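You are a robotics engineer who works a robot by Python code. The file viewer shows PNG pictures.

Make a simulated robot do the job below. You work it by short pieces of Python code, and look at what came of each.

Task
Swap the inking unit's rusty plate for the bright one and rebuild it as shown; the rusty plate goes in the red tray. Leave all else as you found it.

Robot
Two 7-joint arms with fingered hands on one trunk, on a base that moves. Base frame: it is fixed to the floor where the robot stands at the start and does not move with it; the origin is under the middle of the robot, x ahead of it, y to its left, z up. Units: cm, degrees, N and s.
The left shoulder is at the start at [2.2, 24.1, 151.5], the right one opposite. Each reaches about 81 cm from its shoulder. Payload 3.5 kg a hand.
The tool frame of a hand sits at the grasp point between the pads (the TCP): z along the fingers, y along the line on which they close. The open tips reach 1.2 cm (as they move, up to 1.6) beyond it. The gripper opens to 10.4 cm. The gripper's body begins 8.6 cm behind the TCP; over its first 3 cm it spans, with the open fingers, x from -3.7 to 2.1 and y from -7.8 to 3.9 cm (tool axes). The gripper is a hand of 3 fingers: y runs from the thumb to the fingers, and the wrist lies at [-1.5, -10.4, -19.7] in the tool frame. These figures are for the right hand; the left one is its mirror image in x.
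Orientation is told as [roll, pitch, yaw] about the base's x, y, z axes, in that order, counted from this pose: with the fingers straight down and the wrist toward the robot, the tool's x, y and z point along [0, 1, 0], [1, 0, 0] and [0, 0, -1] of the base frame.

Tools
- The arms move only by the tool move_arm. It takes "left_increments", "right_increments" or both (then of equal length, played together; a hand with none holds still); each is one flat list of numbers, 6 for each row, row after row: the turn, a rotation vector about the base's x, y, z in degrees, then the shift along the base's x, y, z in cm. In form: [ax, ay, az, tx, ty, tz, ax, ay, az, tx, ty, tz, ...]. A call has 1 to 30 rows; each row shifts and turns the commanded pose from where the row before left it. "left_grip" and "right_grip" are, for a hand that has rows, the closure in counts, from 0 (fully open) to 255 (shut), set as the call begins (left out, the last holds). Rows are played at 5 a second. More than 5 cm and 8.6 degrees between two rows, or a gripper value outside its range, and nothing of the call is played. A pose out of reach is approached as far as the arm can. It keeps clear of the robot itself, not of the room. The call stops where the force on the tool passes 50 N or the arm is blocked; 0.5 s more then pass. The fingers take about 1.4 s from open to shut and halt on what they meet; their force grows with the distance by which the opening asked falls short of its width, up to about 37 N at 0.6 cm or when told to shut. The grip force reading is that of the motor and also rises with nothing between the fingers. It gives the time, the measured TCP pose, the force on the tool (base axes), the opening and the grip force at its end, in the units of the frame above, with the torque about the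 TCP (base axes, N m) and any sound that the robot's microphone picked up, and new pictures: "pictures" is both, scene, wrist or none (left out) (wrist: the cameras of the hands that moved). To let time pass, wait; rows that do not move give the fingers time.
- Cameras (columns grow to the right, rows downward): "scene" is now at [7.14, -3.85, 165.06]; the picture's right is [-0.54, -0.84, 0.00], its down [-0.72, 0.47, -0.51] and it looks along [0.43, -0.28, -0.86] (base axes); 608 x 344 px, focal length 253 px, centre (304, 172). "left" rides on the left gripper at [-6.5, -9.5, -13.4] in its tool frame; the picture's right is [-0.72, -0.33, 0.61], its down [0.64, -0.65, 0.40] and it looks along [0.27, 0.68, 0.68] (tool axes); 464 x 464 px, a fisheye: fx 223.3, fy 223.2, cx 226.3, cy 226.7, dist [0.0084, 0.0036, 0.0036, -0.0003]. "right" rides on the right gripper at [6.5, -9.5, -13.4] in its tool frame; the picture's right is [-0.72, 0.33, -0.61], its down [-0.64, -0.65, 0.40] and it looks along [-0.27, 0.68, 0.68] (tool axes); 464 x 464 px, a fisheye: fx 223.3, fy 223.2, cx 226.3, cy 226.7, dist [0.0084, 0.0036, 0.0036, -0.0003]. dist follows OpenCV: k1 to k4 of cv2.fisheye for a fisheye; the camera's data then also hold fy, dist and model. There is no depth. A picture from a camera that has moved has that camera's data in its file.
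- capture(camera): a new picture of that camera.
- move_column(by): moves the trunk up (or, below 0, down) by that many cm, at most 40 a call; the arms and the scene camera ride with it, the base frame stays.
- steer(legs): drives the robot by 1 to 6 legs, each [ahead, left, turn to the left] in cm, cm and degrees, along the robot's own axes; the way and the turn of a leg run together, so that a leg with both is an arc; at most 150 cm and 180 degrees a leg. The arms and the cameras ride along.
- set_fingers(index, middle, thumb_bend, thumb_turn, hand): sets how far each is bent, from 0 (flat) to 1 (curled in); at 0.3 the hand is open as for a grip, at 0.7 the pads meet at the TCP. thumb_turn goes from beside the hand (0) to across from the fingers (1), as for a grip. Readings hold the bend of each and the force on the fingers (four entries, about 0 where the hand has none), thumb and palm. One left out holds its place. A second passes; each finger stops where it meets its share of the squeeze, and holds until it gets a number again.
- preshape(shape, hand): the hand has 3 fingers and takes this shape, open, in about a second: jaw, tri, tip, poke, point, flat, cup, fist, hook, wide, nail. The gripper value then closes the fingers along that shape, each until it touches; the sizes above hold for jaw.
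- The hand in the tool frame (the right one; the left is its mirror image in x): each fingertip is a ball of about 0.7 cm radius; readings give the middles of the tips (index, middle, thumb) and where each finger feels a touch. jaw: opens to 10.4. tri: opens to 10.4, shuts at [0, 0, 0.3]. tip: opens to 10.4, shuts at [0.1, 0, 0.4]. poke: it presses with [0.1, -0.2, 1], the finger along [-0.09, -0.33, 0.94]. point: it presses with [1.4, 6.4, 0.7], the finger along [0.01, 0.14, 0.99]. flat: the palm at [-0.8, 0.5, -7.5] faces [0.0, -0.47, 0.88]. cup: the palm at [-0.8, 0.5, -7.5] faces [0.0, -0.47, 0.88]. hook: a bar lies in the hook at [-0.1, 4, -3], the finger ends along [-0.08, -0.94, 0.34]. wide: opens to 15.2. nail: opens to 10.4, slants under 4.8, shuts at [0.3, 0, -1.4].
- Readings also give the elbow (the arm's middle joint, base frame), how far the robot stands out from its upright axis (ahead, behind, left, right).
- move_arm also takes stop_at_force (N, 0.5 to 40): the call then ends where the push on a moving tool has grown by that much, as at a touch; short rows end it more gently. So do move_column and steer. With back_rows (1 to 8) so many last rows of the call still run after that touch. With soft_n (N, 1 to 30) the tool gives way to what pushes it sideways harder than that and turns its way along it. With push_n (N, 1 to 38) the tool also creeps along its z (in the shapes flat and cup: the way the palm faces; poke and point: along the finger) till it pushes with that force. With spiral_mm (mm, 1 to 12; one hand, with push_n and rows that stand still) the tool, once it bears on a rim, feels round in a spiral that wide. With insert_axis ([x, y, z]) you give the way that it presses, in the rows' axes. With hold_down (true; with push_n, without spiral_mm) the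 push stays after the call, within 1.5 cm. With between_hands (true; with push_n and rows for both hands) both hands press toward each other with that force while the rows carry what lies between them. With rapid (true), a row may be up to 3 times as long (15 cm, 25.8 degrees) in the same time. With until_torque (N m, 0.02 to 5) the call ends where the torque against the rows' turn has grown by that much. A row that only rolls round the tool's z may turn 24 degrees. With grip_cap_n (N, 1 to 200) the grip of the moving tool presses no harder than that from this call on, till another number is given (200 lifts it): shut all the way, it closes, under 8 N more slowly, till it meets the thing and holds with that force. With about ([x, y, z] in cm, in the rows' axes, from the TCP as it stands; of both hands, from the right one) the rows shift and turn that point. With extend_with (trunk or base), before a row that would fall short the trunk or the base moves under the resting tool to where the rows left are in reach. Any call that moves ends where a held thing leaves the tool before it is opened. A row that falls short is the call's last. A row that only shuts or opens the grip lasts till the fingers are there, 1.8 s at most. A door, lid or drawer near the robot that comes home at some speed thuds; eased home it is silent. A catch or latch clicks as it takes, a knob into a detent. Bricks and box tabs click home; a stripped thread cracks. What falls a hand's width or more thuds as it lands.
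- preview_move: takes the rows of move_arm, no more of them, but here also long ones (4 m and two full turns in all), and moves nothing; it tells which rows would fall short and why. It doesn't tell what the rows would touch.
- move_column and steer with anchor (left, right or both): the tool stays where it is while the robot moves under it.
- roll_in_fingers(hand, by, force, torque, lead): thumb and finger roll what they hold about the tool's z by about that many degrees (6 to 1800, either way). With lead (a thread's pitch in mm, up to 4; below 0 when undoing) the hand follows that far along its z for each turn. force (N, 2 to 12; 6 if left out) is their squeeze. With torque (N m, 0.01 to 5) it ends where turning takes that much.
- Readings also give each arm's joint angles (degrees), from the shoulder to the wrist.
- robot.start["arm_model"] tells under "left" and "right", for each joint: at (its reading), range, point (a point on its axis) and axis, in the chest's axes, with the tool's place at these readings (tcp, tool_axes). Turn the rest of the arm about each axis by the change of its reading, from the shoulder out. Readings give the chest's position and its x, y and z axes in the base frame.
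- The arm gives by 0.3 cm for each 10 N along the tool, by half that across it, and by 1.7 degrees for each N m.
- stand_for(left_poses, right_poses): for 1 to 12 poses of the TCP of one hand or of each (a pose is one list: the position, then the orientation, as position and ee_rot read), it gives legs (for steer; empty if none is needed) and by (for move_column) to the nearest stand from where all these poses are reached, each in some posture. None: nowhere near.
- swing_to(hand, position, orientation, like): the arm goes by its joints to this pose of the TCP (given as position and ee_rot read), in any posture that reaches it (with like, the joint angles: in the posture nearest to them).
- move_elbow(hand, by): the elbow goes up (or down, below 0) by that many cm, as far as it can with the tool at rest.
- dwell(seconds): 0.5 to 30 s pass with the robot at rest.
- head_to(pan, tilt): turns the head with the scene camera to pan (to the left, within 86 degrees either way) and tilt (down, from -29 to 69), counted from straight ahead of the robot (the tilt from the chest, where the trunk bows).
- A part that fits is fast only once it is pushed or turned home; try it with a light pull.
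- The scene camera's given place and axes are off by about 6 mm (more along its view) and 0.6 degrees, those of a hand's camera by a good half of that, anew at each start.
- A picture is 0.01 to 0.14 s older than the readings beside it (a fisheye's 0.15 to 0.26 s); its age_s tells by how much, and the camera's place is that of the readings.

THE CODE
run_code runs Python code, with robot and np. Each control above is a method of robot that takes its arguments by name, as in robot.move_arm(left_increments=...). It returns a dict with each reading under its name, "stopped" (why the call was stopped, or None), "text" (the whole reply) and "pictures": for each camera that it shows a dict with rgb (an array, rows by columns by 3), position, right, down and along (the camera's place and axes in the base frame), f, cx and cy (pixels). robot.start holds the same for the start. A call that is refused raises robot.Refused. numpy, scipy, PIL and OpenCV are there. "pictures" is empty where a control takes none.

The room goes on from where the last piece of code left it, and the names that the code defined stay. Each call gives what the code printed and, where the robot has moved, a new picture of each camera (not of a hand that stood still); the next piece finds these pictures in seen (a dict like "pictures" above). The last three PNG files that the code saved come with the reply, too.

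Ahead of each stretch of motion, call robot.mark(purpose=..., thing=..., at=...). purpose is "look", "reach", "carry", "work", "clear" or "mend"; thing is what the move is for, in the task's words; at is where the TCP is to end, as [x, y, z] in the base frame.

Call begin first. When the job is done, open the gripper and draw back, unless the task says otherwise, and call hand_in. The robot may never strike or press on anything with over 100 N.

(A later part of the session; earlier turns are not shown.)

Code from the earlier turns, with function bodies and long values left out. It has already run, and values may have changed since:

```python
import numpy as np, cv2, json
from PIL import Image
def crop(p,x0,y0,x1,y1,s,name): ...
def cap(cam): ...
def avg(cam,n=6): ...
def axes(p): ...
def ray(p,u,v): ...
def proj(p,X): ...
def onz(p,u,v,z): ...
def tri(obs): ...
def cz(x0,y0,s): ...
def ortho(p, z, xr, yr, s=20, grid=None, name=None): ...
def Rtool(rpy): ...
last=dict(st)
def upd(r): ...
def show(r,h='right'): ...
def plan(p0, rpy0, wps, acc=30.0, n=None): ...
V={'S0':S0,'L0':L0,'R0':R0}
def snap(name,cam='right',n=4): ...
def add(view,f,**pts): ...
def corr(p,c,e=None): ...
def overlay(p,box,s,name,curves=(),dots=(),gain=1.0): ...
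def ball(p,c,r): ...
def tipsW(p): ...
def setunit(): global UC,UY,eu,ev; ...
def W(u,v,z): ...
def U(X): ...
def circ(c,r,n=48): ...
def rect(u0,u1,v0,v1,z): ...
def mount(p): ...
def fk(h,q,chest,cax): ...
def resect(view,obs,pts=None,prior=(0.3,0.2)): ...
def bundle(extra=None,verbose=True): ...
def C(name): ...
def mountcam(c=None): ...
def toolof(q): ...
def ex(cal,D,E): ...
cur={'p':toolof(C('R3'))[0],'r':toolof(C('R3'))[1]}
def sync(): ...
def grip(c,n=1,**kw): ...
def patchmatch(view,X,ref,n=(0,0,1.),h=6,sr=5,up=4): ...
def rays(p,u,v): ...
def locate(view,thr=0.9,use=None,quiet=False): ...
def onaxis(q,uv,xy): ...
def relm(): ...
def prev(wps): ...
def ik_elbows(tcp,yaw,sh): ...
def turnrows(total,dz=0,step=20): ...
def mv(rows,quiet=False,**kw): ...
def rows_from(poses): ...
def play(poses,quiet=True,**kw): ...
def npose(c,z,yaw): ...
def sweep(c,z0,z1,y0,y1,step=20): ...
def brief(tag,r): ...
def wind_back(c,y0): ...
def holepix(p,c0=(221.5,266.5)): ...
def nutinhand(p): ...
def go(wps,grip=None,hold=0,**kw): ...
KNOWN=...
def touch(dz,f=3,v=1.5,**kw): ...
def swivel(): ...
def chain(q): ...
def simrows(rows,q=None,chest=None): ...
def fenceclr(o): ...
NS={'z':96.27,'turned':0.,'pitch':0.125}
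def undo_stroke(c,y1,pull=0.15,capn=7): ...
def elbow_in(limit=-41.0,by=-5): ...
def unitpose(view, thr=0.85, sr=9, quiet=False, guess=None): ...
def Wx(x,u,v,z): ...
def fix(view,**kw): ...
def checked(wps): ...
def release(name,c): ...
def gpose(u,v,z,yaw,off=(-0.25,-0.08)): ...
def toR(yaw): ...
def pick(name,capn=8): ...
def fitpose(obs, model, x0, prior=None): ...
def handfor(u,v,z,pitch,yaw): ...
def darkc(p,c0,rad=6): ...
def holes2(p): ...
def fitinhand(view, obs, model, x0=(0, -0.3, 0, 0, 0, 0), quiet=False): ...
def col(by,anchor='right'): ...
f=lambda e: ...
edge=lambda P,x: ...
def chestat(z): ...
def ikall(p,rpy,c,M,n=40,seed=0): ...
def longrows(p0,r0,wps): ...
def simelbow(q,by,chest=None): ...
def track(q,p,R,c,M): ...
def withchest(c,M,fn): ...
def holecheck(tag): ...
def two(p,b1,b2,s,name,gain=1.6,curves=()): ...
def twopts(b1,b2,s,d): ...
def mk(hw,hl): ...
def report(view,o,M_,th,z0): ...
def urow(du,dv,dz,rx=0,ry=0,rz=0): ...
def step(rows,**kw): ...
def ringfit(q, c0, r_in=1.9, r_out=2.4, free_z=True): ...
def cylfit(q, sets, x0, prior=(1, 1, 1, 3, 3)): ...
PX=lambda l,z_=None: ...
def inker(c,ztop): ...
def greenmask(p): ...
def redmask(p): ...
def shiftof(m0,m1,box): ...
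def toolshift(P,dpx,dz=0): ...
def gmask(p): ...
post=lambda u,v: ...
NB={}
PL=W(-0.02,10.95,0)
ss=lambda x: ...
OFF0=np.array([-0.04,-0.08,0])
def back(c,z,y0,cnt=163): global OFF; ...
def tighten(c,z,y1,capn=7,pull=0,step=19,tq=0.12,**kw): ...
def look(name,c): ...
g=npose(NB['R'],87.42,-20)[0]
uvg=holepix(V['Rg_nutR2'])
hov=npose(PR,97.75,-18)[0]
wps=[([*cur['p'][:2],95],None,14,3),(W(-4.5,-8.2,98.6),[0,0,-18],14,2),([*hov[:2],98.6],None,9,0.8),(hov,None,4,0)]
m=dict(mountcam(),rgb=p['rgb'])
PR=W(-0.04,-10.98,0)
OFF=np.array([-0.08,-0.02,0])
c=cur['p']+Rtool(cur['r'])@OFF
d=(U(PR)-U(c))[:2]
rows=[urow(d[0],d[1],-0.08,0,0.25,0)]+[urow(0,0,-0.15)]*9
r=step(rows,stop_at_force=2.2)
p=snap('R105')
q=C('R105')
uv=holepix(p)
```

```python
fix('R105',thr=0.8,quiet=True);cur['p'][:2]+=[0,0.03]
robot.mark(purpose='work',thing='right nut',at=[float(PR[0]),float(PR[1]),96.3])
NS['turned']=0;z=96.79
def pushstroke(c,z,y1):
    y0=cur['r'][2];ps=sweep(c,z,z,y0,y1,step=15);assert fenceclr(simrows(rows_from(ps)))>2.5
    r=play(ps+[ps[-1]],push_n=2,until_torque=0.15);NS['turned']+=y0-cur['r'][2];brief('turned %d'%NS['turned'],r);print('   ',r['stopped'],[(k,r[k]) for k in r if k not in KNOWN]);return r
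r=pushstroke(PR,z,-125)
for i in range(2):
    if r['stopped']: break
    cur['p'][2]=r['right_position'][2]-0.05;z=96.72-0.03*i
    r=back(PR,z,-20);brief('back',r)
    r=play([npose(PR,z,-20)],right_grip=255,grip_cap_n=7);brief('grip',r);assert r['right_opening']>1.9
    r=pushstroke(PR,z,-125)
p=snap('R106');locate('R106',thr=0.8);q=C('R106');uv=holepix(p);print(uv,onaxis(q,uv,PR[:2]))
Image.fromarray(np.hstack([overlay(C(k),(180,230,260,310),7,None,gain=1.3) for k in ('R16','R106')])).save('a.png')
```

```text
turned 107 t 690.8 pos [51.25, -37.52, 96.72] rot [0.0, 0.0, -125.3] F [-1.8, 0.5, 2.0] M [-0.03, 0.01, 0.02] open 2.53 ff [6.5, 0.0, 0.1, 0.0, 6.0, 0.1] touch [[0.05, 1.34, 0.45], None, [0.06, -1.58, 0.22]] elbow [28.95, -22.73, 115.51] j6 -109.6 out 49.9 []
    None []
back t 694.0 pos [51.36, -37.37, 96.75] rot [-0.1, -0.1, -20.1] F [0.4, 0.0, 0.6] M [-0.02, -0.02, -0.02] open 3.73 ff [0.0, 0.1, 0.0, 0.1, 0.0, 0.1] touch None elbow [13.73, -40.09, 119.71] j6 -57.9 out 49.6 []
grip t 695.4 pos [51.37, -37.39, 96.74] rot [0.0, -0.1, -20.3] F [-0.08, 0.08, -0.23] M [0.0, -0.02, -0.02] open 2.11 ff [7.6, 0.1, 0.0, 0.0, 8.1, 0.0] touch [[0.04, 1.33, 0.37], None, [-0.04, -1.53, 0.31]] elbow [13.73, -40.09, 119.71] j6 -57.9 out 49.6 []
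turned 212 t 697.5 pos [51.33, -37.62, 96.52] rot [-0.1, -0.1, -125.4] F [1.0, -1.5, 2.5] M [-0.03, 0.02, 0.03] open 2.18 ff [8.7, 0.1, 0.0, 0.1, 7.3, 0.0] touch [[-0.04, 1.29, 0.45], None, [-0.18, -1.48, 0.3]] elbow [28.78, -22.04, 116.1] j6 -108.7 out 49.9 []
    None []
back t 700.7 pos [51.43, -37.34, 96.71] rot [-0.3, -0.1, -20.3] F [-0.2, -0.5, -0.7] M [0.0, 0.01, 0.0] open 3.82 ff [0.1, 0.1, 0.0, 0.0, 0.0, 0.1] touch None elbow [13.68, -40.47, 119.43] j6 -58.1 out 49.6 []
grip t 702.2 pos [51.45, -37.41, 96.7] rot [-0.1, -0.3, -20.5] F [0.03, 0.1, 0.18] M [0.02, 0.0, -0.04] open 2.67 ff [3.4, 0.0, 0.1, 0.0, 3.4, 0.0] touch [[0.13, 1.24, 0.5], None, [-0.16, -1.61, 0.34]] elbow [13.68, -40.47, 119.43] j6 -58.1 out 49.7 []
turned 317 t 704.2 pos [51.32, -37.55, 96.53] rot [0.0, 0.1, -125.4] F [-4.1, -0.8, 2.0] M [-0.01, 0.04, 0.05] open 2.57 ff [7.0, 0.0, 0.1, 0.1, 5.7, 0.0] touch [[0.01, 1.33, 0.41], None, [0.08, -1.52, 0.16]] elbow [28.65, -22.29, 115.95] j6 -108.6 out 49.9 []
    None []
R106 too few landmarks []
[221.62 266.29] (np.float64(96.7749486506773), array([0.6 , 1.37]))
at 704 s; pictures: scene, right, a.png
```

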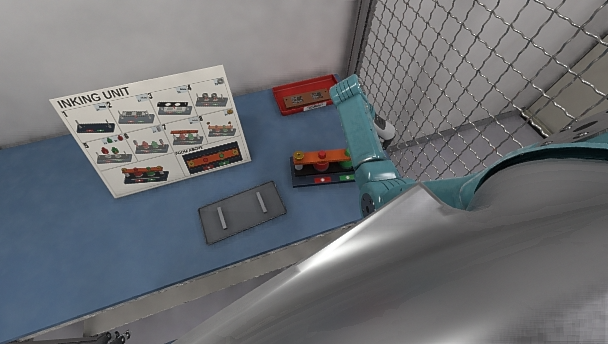

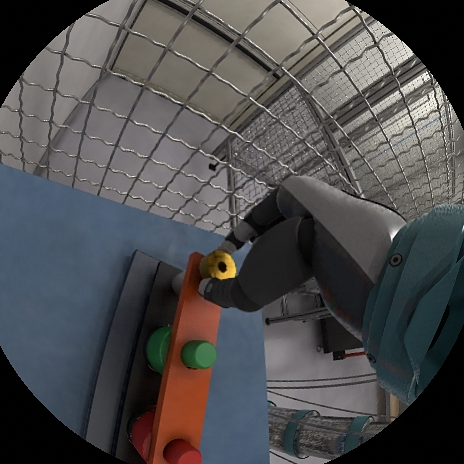

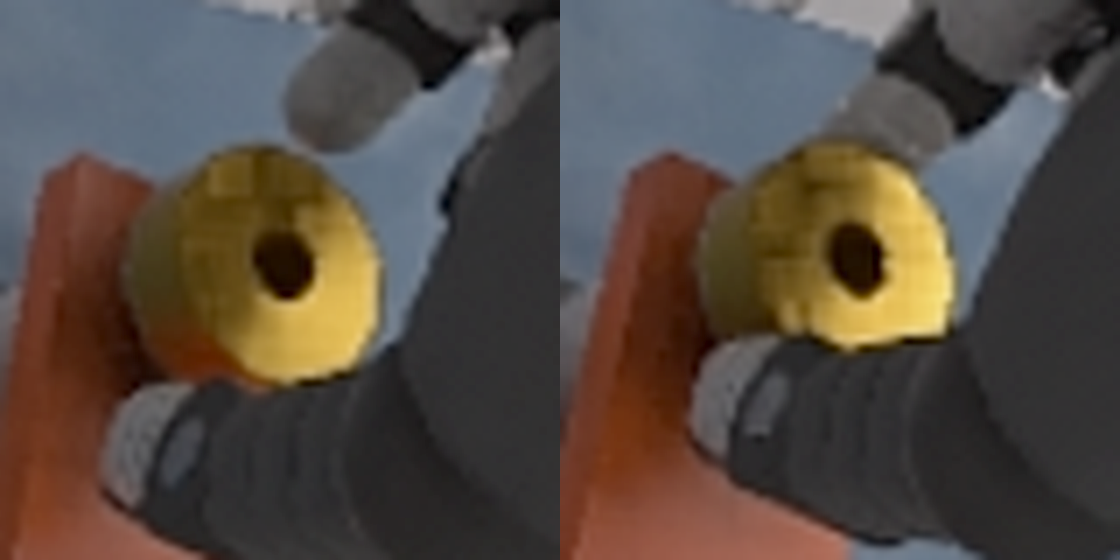

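```python
cur['p'][2]=last['right_position'][2]-0.05;NS['z']=96.55
for i in range(5):
    r=back(PR,NS['z'],-20);assert r['stopped'] is None
    r=tighten(PR,NS['z'],-129,step=18)
    if r['stopped'] or r['right_opening']<1.9: break
if not r['stopped']:
    r=back(PR,NS['z'],-20);r=play([npose(PR,NS['z'],-20)],right_grip=255,grip_cap_n=7);brief('grip',r)
look('R107',PR)
Image.fromarray(np.hstack([overlay(C(k),(195,240,250,295),9,None,gain=1.5) for k in ('R105','R107','R5')])).save('a.png')
```

```text
turned 426 t 711.0 pos [51.26, -37.63, 96.37] rot [-0.2, -0.2, -129.4] F [-1.1, -4.4, -1.3] M [-0.04, 0.02, 0.05] open 2.42 ff [7.1, 0.0, 0.0, 0.0, 4.4, 0.1] touch [[0.0, 1.19, 0.39], None, [-0.06, -1.46, 0.23]] elbow [29.26, -23.57, 116.15] j6 -112.2 out 49.9 []
    None []
turned 535 t 717.8 pos [51.3, -37.51, 96.41] rot [-0.1, 0.0, -129.2] F [-0.7, -0.1, -0.3] M [0.04, 0.0, 0.0] open 2.48 ff [3.3, 0.1, 0.1, 0.0, 2.6, 0.0] touch [[0.12, 1.34, 0.36], None, [0.05, -1.34, 0.26]] elbow [29.53, -23.4, 115.89] j6 -112.3 out 49.8 []
    None []
turned 644 t 724.2 pos [51.27, -37.48, 96.47] rot [-0.1, -0.2, -129.2] F [0.9, -1.2, -0.1] M [-0.06, -0.05, 0.02] open 2.63 ff [4.0, 0.1, 0.0, 0.0, 3.2, 0.0] touch [[-0.13, 1.54, 0.42], None, [-0.02, -1.54, 0.34]] elbow [29.46, -23.13, 116.24] j6 -111.6 out 49.8 []
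    None []
turned 753 t 731.0 pos [51.34, -37.63, 96.57] rot [0.2, -0.2, -129.2] F [-1.8, -2.3, -0.2] M [-0.01, 0.02, 0.05] open 2.23 ff [8.1, 0.0, 0.1, 0.0, 5.1, 0.1] touch [[-0.05, 1.4, 0.39], None, [0.03, -1.44, 0.28]] elbow [29.12, -24.13, 115.81] j6 -112.8 out 49.8 []
    None []
turned 862 t 737.6 pos [51.2, -37.44, 96.46] rot [0.1, -0.3, -129.2] F [-1.5, -2.0, 1.2] M [-0.04, 0.04, 0.06] open 2.26 ff [7.7, 0.0, 0.0, 0.0, 5.3, 0.1] touch [[0.09, 1.35, 0.4], None, [-0.1, -1.39, 0.24]] elbow [29.07, -23.88, 116.18] j6 -112.6 out 49.8 []
    None []
grip t 742.0 pos [51.42, -37.36, 96.49] rot [-0.2, -0.1, -20.1] F [0.32, 0.03, 0.06] M [0.0, -0.02, -0.01] open 2.71 ff [3.5, 0.0, 0.0, 0.1, 2.8, 0.1] touch [[-0.18, 1.31, 0.42], None, [-0.08, -1.69, 0.23]] elbow [13.93, -40.94, 120.43] j6 -57.0 out 49.6 []
    R107 nut top 96.75 [0.01 0.02] TCP z 96.42 minus cmd [0.11 0.17 0.03]
at 742 s; pictures: scene, right, a.png
```

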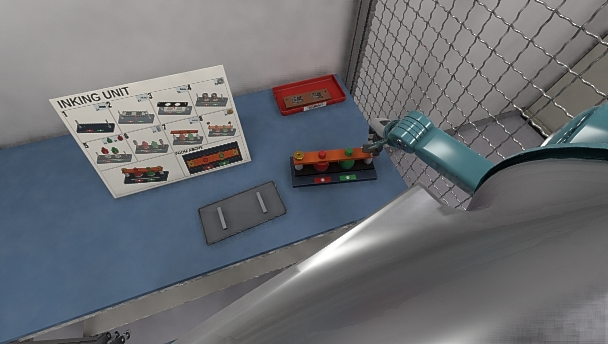

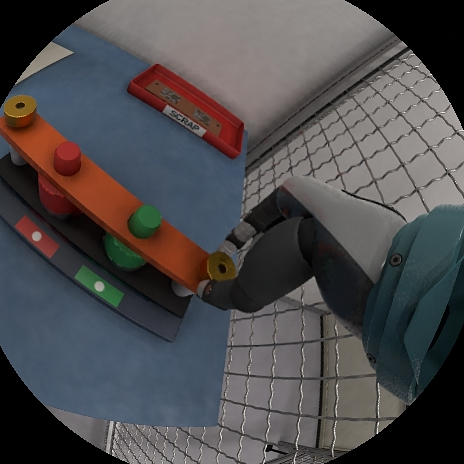

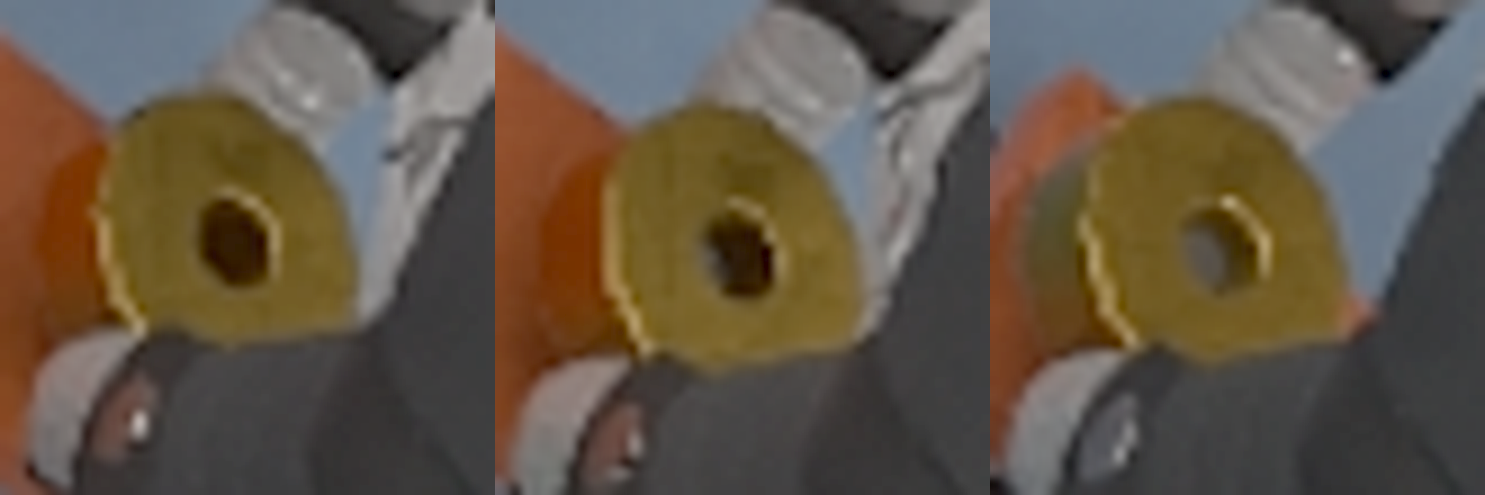

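```python
cur['p'][:2]+=[0.06,0.11]
y0=cur['r'][2];z=NS['z'];ps=sweep(PR,z,z-0.03,y0,-129,step=18);assert fenceclr(simrows(rows_from(ps)))>2.5
r=play(ps,until_torque=0.12);NS['turned']+=y0-cur['r'][2];NS['z']-=0.03;brief('turned %d'%NS['turned'],r)
for i in range(5):
    if r['stopped'] or r['right_opening']<1.9: break
    r=back(PR,max(NS['z'],96.27),-20);assert r['stopped'] is None
    r=tighten(PR,max(NS['z'],96.27),-129,step=18 if i<4 else 13,capn=7 if i<4 else 10)
print(r['stopped'])
if not r['stopped']:
    r=back(PR,96.27,-20);r=play([npose(PR,96.27,-20)],right_grip=255,grip_cap_n=12);brief('grip',r)
else: r=play([(cur['p'].copy(),cur['r'].copy())]*2);brief('rest',r)
look('R108',PR)
Image.fromarray(np.hstack([overlay(C(k),(195,240,250,295),9,None,gain=1.5) for k in ('R107','R108','R5')])).save('a.png')
```

```text
turned 971 t 744.0 pos [51.26, -37.58, 96.56] rot [-0.3, -0.1, -129.7] F [0.9, -3.7, 0.1] M [-0.03, 0.03, 0.08] open 2.47 ff [7.8, 0.0, 0.0, 0.0, 5.0, 0.1] touch [[-0.05, 1.4, 0.39], None, [-0.26, -1.56, 0.34]] elbow [29.3, -23.54, 116.24] j6 -112.3 out 49.9 []
turned 1080 t 750.6 pos [51.34, -37.55, 96.44] rot [0.1, -0.4, -129.5] F [0.1, -2.3, 2.0] M [-0.03, 0.02, 0.03] open 2.3 ff [7.7, 0.1, 0.0, 0.1, 5.3, 0.0] touch [[0.0, 1.41, 0.44], None, [-0.05, -1.47, 0.25]] elbow [29.27, -23.37, 116.4] j6 -112.0 out 49.8 []
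    None []
turned 1189 t 757.1 pos [51.33, -37.67, 96.52] rot [0.1, -0.2, -129.2] F [-1.7, -3.3, 0.2] M [-0.03, 0.07, 0.04] open 2.33 ff [7.6, 0.0, 0.0, 0.0, 4.7, 0.0] touch [[0.06, 1.31, 0.42], None, [-0.15, -1.45, 0.25]] elbow [29.33, -23.36, 116.2] j6 -111.5 out 49.8 []
    None []
turned 1298 t 764.0 pos [51.29, -37.55, 96.56] rot [-0.1, -0.2, -129.3] F [0.9, -2.6, -0.4] M [0.01, 0.01, 0.06] open 2.36 ff [6.6, 0.0, 0.0, 0.0, 4.8, 0.0] touch [[-0.06, 1.55, 0.39], None, [-0.22, -1.52, 0.36]] elbow [29.39, -23.1, 116.21] j6 -111.7 out 49.9 []
    None []
turned 1407 t 770.8 pos [51.39, -37.58, 96.42] rot [-0.1, -0.3, -129.4] F [-1.6, -3.2, -0.5] M [-0.01, 0.0, 0.03] open 2.13 ff [8.4, 0.0, 0.0, 0.0, 4.9, 0.1] touch [[-0.12, 1.24, 0.38], None, [-0.02, -1.51, 0.33]] elbow [29.39, -24.01, 116.27] j6 -112.7 out 49.8 []
    None []
turned 1516 t 778.0 pos [51.42, -37.58, 96.59] rot [-0.3, -0.3, -129.1] F [-1.5, -3.1, 0.2] M [-0.02, -0.03, 0.04] open 2.3 ff [10.9, 0.0, 0.0, 0.1, 8.0, 0.1] touch [[-0.04, 1.35, 0.41], None, [-0.1, -1.42, 0.41]] elbow [29.41, -23.67, 116.23] j6 -112.6 out 49.8 []
    None []
None
grip t 783.0 pos [51.35, -37.25, 96.39] rot [-0.3, -0.2, -20.4] F [0.15, 0.3, -0.16] M [-0.02, 0.03, 0.0] open 2.69 ff [5.0, 0.0, 0.0, 0.1, 4.9, 0.1] touch [[-0.09, 1.25, 0.4], None, [-0.08, -1.66, 0.34]] elbow [14.03, -41.39, 120.72] j6 -57.2 out 49.5 []
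    R108 nut top 96.59 [0.02 0.06] TCP z 96.53 minus cmd [0.07 0.21 0.26]
at 783 s; pictures: scene, a.png
```

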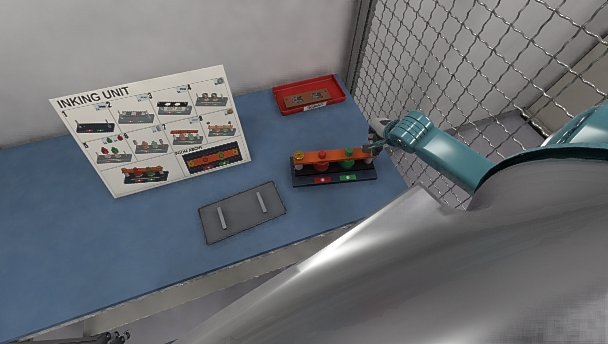

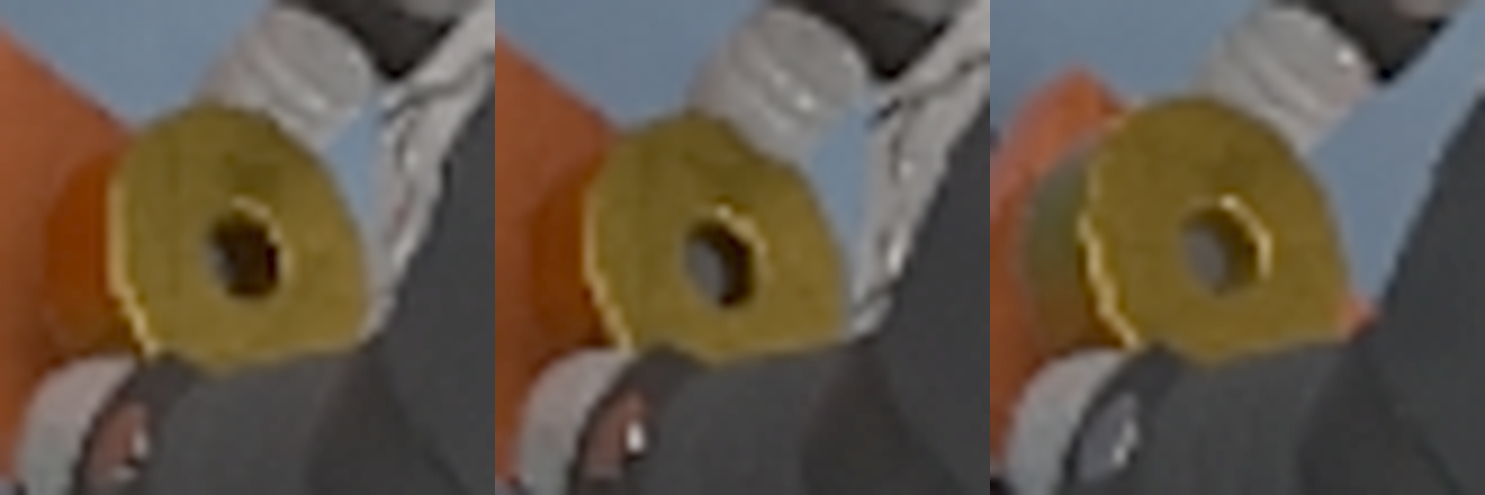

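```python
cur['p'][:2]+=[0.04,0.1];cur['p'][2]=96.42
ps=[npose(PR,96.33,-20)]*2+sweep(PR,96.33,96.3,-20,-129,step=9);assert fenceclr(simrows(rows_from(ps)))>2.5
r=play(ps,until_torque=0.2);NS['turned']+=-20-cur['r'][2];brief('turned %d'%NS['turned'],r);print(r['stopped'],[(k,r[k]) for k in r if k not in KNOWN])
```

```text
turned 1625 t 787.1 pos [51.08, -37.66, 96.48] rot [-0.1, -0.5, -129.2] F [1.4, -2.8, 0.7] M [0.02, -0.02, 0.08] open 2.5 ff [10.4, 0.1, 0.1, 0.1, 9.5, 0.1] touch [[0.27, 1.29, 0.32], None, [-0.05, -1.48, 0.31]] elbow [29.29, -23.6, 116.27] j6 -112.2 out 49.9 []
None []
at 787 s; pictures: scene, right
```

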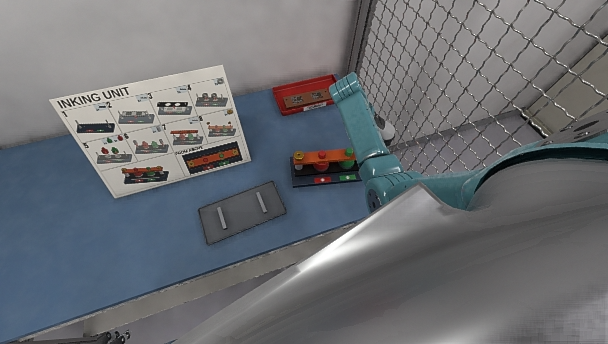

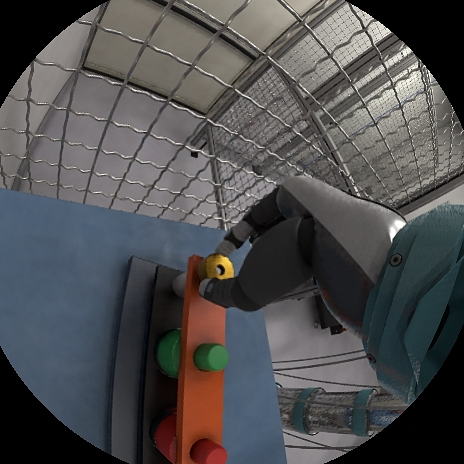

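```python
cur['p'][2]=96.45
r=back(PR,96.25,-20);brief('back',r)
r=play([npose(PR,96.25,-20)],right_grip=255,grip_cap_n=12);brief('grip',r);assert r['right_opening']>1.9
ps=[npose(PR,96.25,-20)]+sweep(PR,96.25,96.23,-20,-129,step=8);assert fenceclr(simrows(rows_from(ps)))>2.5
r=play(ps,until_torque=0.2);NS['turned']+=-20-cur['r'][2];brief('turned %d'%NS['turned'],r);print(r['stopped'],[(k,r[k]) for k in r if k not in KNOWN])
```

```text
back t 790.2 pos [51.27, -37.51, 96.23] rot [-0.5, -0.1, -20.1] F [0.2, -0.2, -0.2] M [-0.02, 0.0, -0.01] open 3.86 ff [0.0, 0.1, 0.0, 0.0, 0.0, 0.0] touch None elbow [13.82, -41.03, 120.56] j6 -56.8 out 49.6 []
grip t 791.8 pos [51.29, -37.53, 96.23] rot [-0.2, -0.1, -20.4] F [0.08, 0.21, -0.02] M [0.03, 0.01, 0.07] open 2.44 ff [6.6, 0.0, 0.0, 0.0, 6.4, 0.0] touch [[-0.13, 1.25, 0.38], None, [0.04, -1.72, 0.33]] elbow [13.82, -41.03, 120.56] j6 -56.8 out 49.7 []
STOPPED stopped in row 8 (right hand): the torque grew by the amount asked; the commanded pose is now the measured one
turned 1670 t 794.2 pos [51.4, -37.66, 96.18] rot [0.0, -0.3, -65.2] F [0.1, -1.0, -0.1] M [0.01, -0.04, 0.3] open 2.12 ff [13.7, 0.0, 0.0, 0.0, 12.8, 0.0] touch [[0.04, 1.18, 0.41], None, [-0.35, -1.58, 0.36]] elbow [17.66, -30.82, 114.8] j6 -85.5 out 50.3 []
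stopped in row 8 (right hand): the torque grew by the amount asked; the commanded pose is now the measured one [('stopped in row 8 (right hand)', 'the torque grew by the amount asked; the commanded pose is now the measured one')]
at 794 s; pictures: scene, right
```

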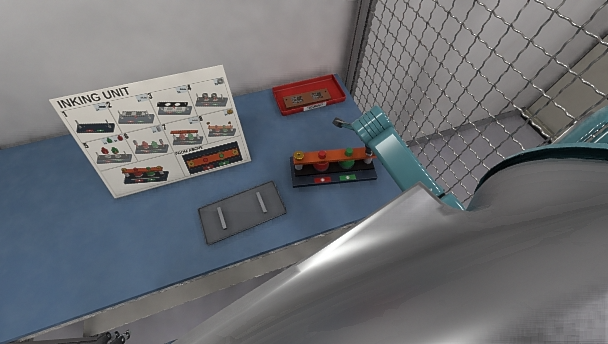

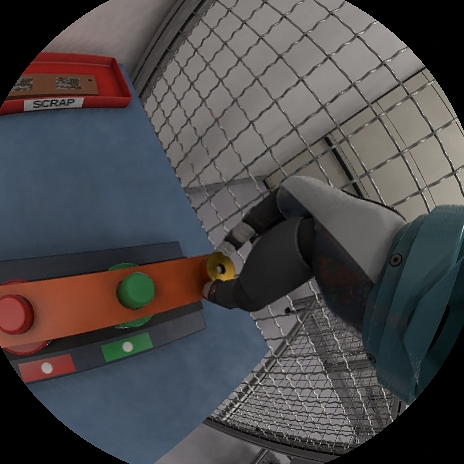

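```python
end=np.array([42,-24,106.])
robot.mark(purpose='clear',thing='right nut',at=[float(c) for c in end])
r=mv(np.zeros((1,6)),right_grip=140,quiet=True);brief('open',r);print([(k,r[k]) for k in r if k not in KNOWN])
assert r['right_opening']>3.7 and max(r['right_finger forces'])<1
sync()
wps=[([*cur['p'][:2],101],None,10,2),(end,[0,0,-25],16,0)]
rows=plan(cur['p'],cur['r'],checked(wps))
r=mv(rows[:3],quiet=True);r=mv(np.vstack([rows[3:],np.zeros((2,6))]),quiet=True,right_grip=0);brief('clear',r);print(r['stopped'],[(k,r[k]) for k in r if k not in KNOWN]);sync()
p=snap('R109',n=6);locate('R109',thr=0.8);snap('S15','scene',8)
crop(V['S15'],260,70,400,205,8,'a.png');crop(p,100,120,320,320,6,'b.png')
```

```text
open t 795.7 pos [51.39, -37.64, 96.18] rot [-0.1, -0.3, -65.6] F [0.05, -0.19, 0.32] M [-0.03, -0.01, -0.01] open 4.67 ff [0.0, 0.1, 0.0, 0.0, 0.0, 0.0] touch None elbow [17.65, -30.89, 115.18] j6 -85.7 out 50.7 []
[]
fence clearance 11.4 every row is in reach
clear t 799.2 pos [42.15, -23.85, 105.93] rot [-0.2, -0.2, -24.6] F [-0.34, -0.31, 0.47] M [-0.02, -0.02, -0.03] open 9.85 ff [0.1, 0.0, 0.0, 0.0, 0.0, 0.0] touch None elbow [9.11, -34.73, 117.18] j6 -90.9 out 41.9 []
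None []
R109 n 19 (labels 9) rms 0.84 U [-12.48  -0.6  105.95] rpy [  0.04  -0.14 -24.88] | minus reading [ 0.04 -0.2   0.02] [ 0.24  0.06 -0.28] | minus cmd [ 0.04 -0.2   0.02]
at 799 s; pictures: scene, right, a.png, b.png
```

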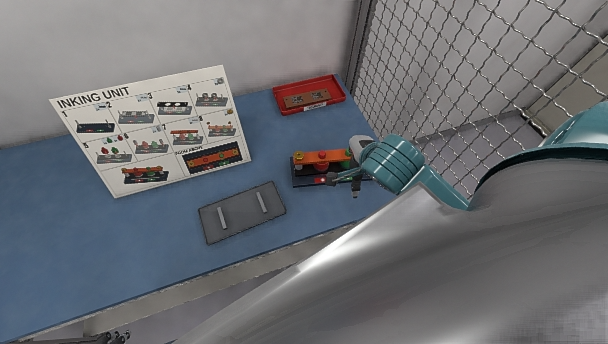

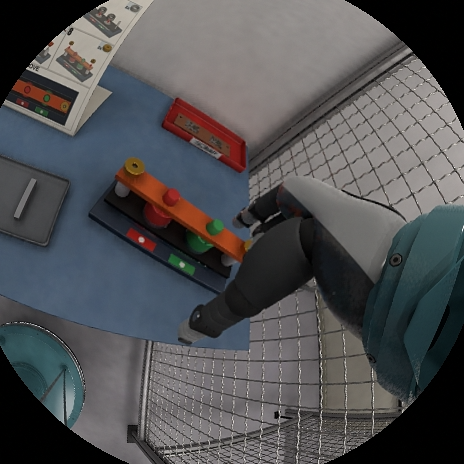

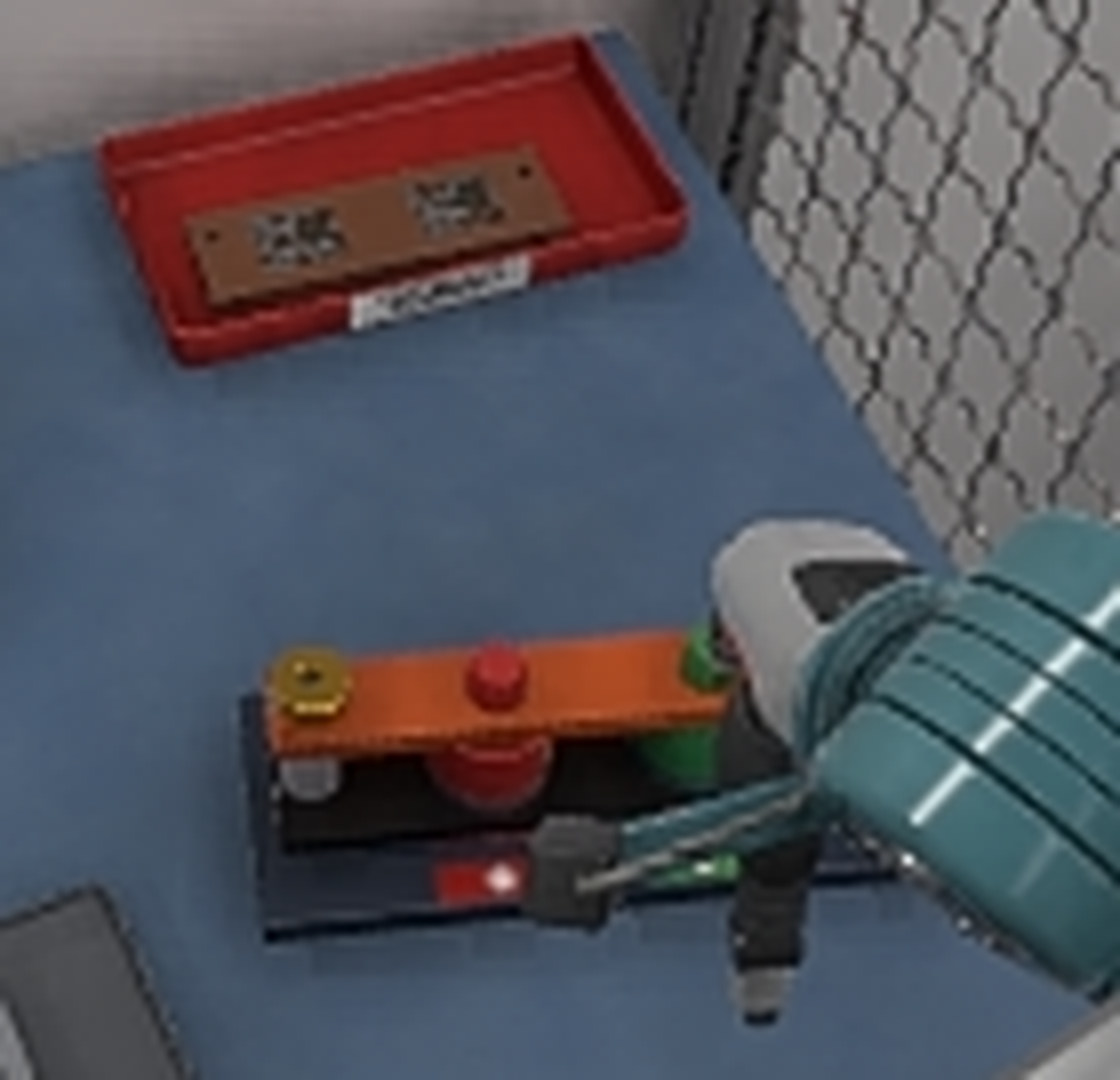

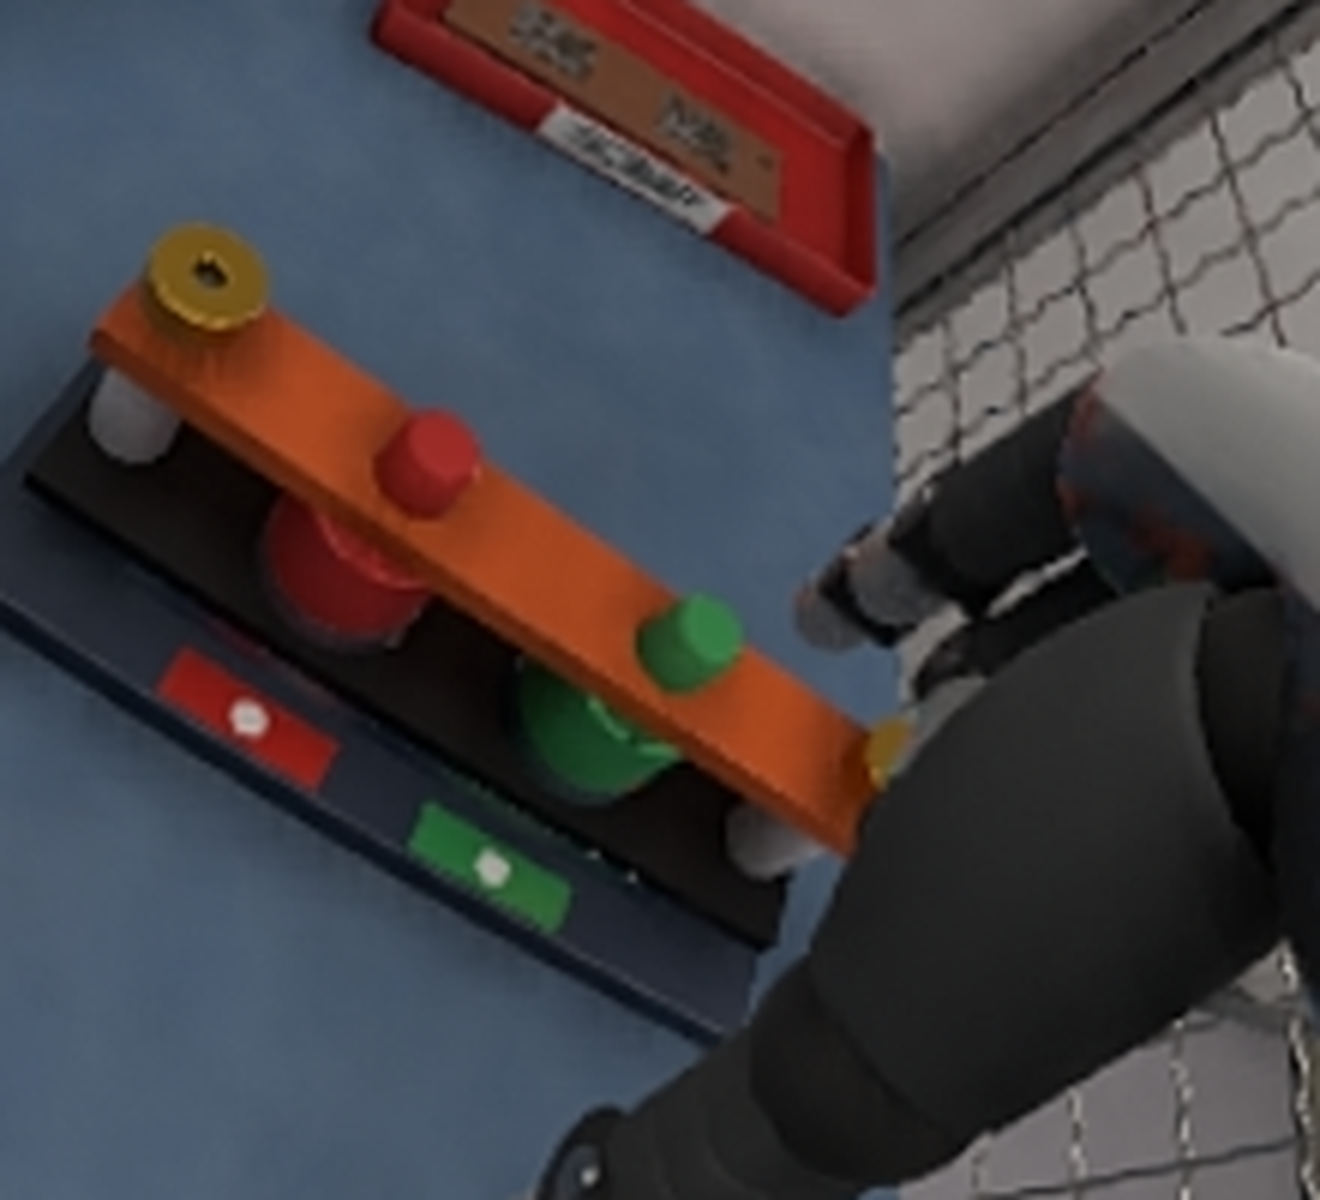

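```python
obs=[]
for k in ('R101','R104','R105','R107','R109'):
    q=C(k);c0=proj(q,np.r_[PL[:2],96.44]);c,sc=ringfit(q,np.r_[PL[:2],96.44],r_in=0.42,r_out=1.45,free_z=False);obs.append((q,proj(q,c)))
X,res=tri(obs);print('left nut top',U(X),np.abs(res).max())
def topview(q,z=86.5):
    xs=np.arange(100,35,-0.1);ys=np.arange(35,-48,-0.1);Y,X_=np.meshgrid(ys,xs);P=np.stack([X_,Y,0*X_+z],-1);uv=proj(q,P).astype(np.float32)
    return cv2.remap(q['rgb'],uv[...,0],uv[...,1],cv2.INTER_CUBIC)
Image.fromarray(np.hstack([topview(C('S1')),topview(C('S15'))])).save('a.png')
Image.fromarray(np.hstack([overlay(C('R2'),(100,180,330,400),3.4,None,gain=1.2),overlay(C('R101'),(100,220,330,440),3.4,None,gain=1.2)])).save('b.png')
```

```text
left nut top [-0.03 10.96 96.43] 0.4
at 799 s; pictures: a.png, b.png
```

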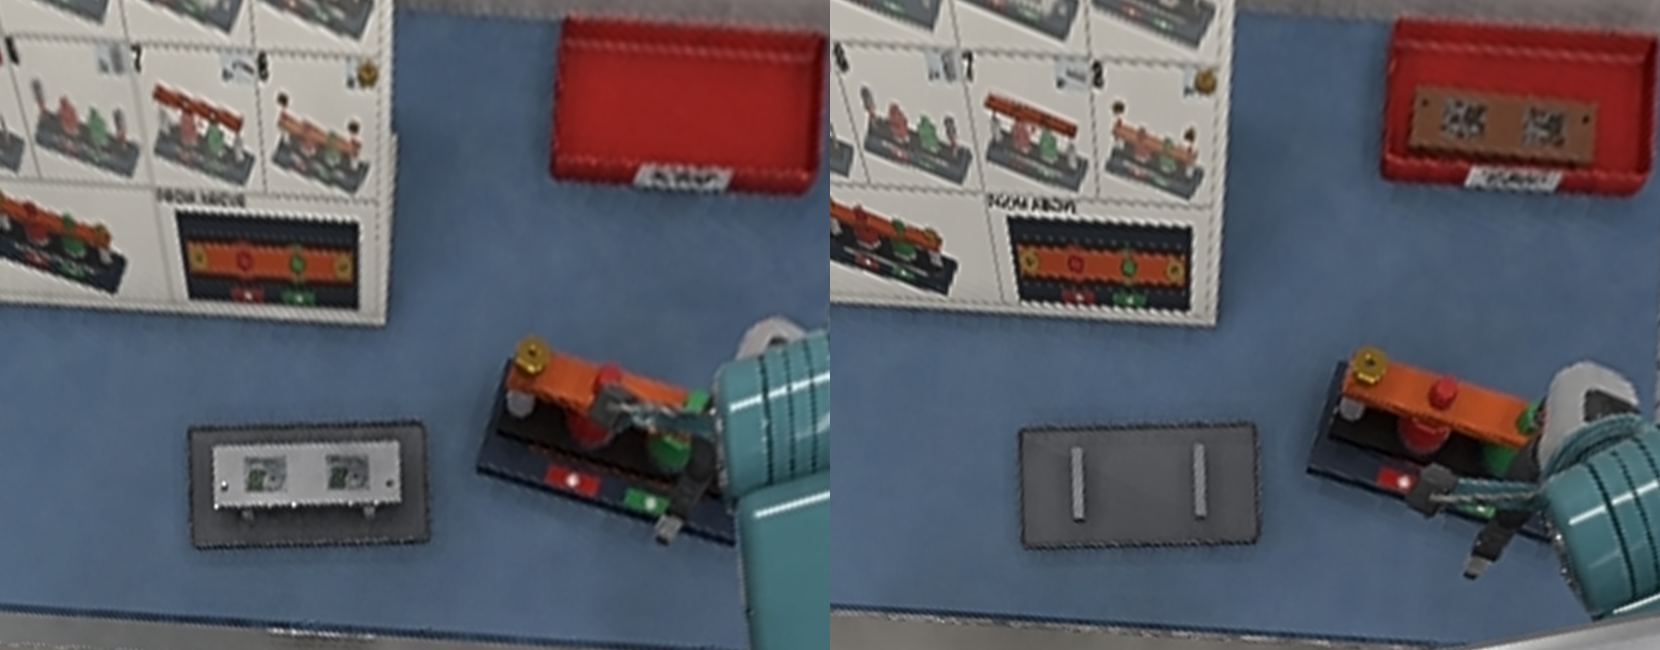

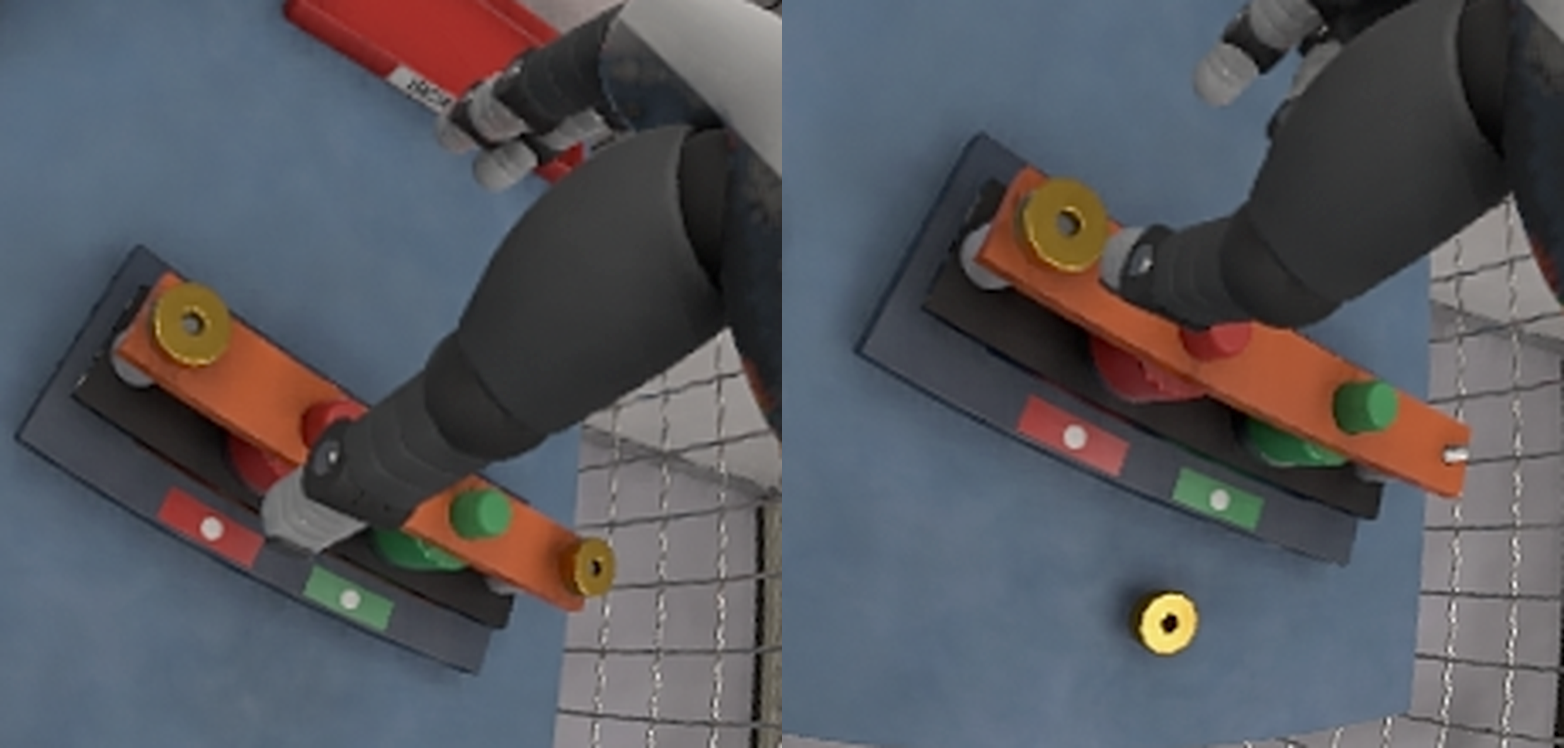

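Request:
hand_in()

```text
Handed in.
```

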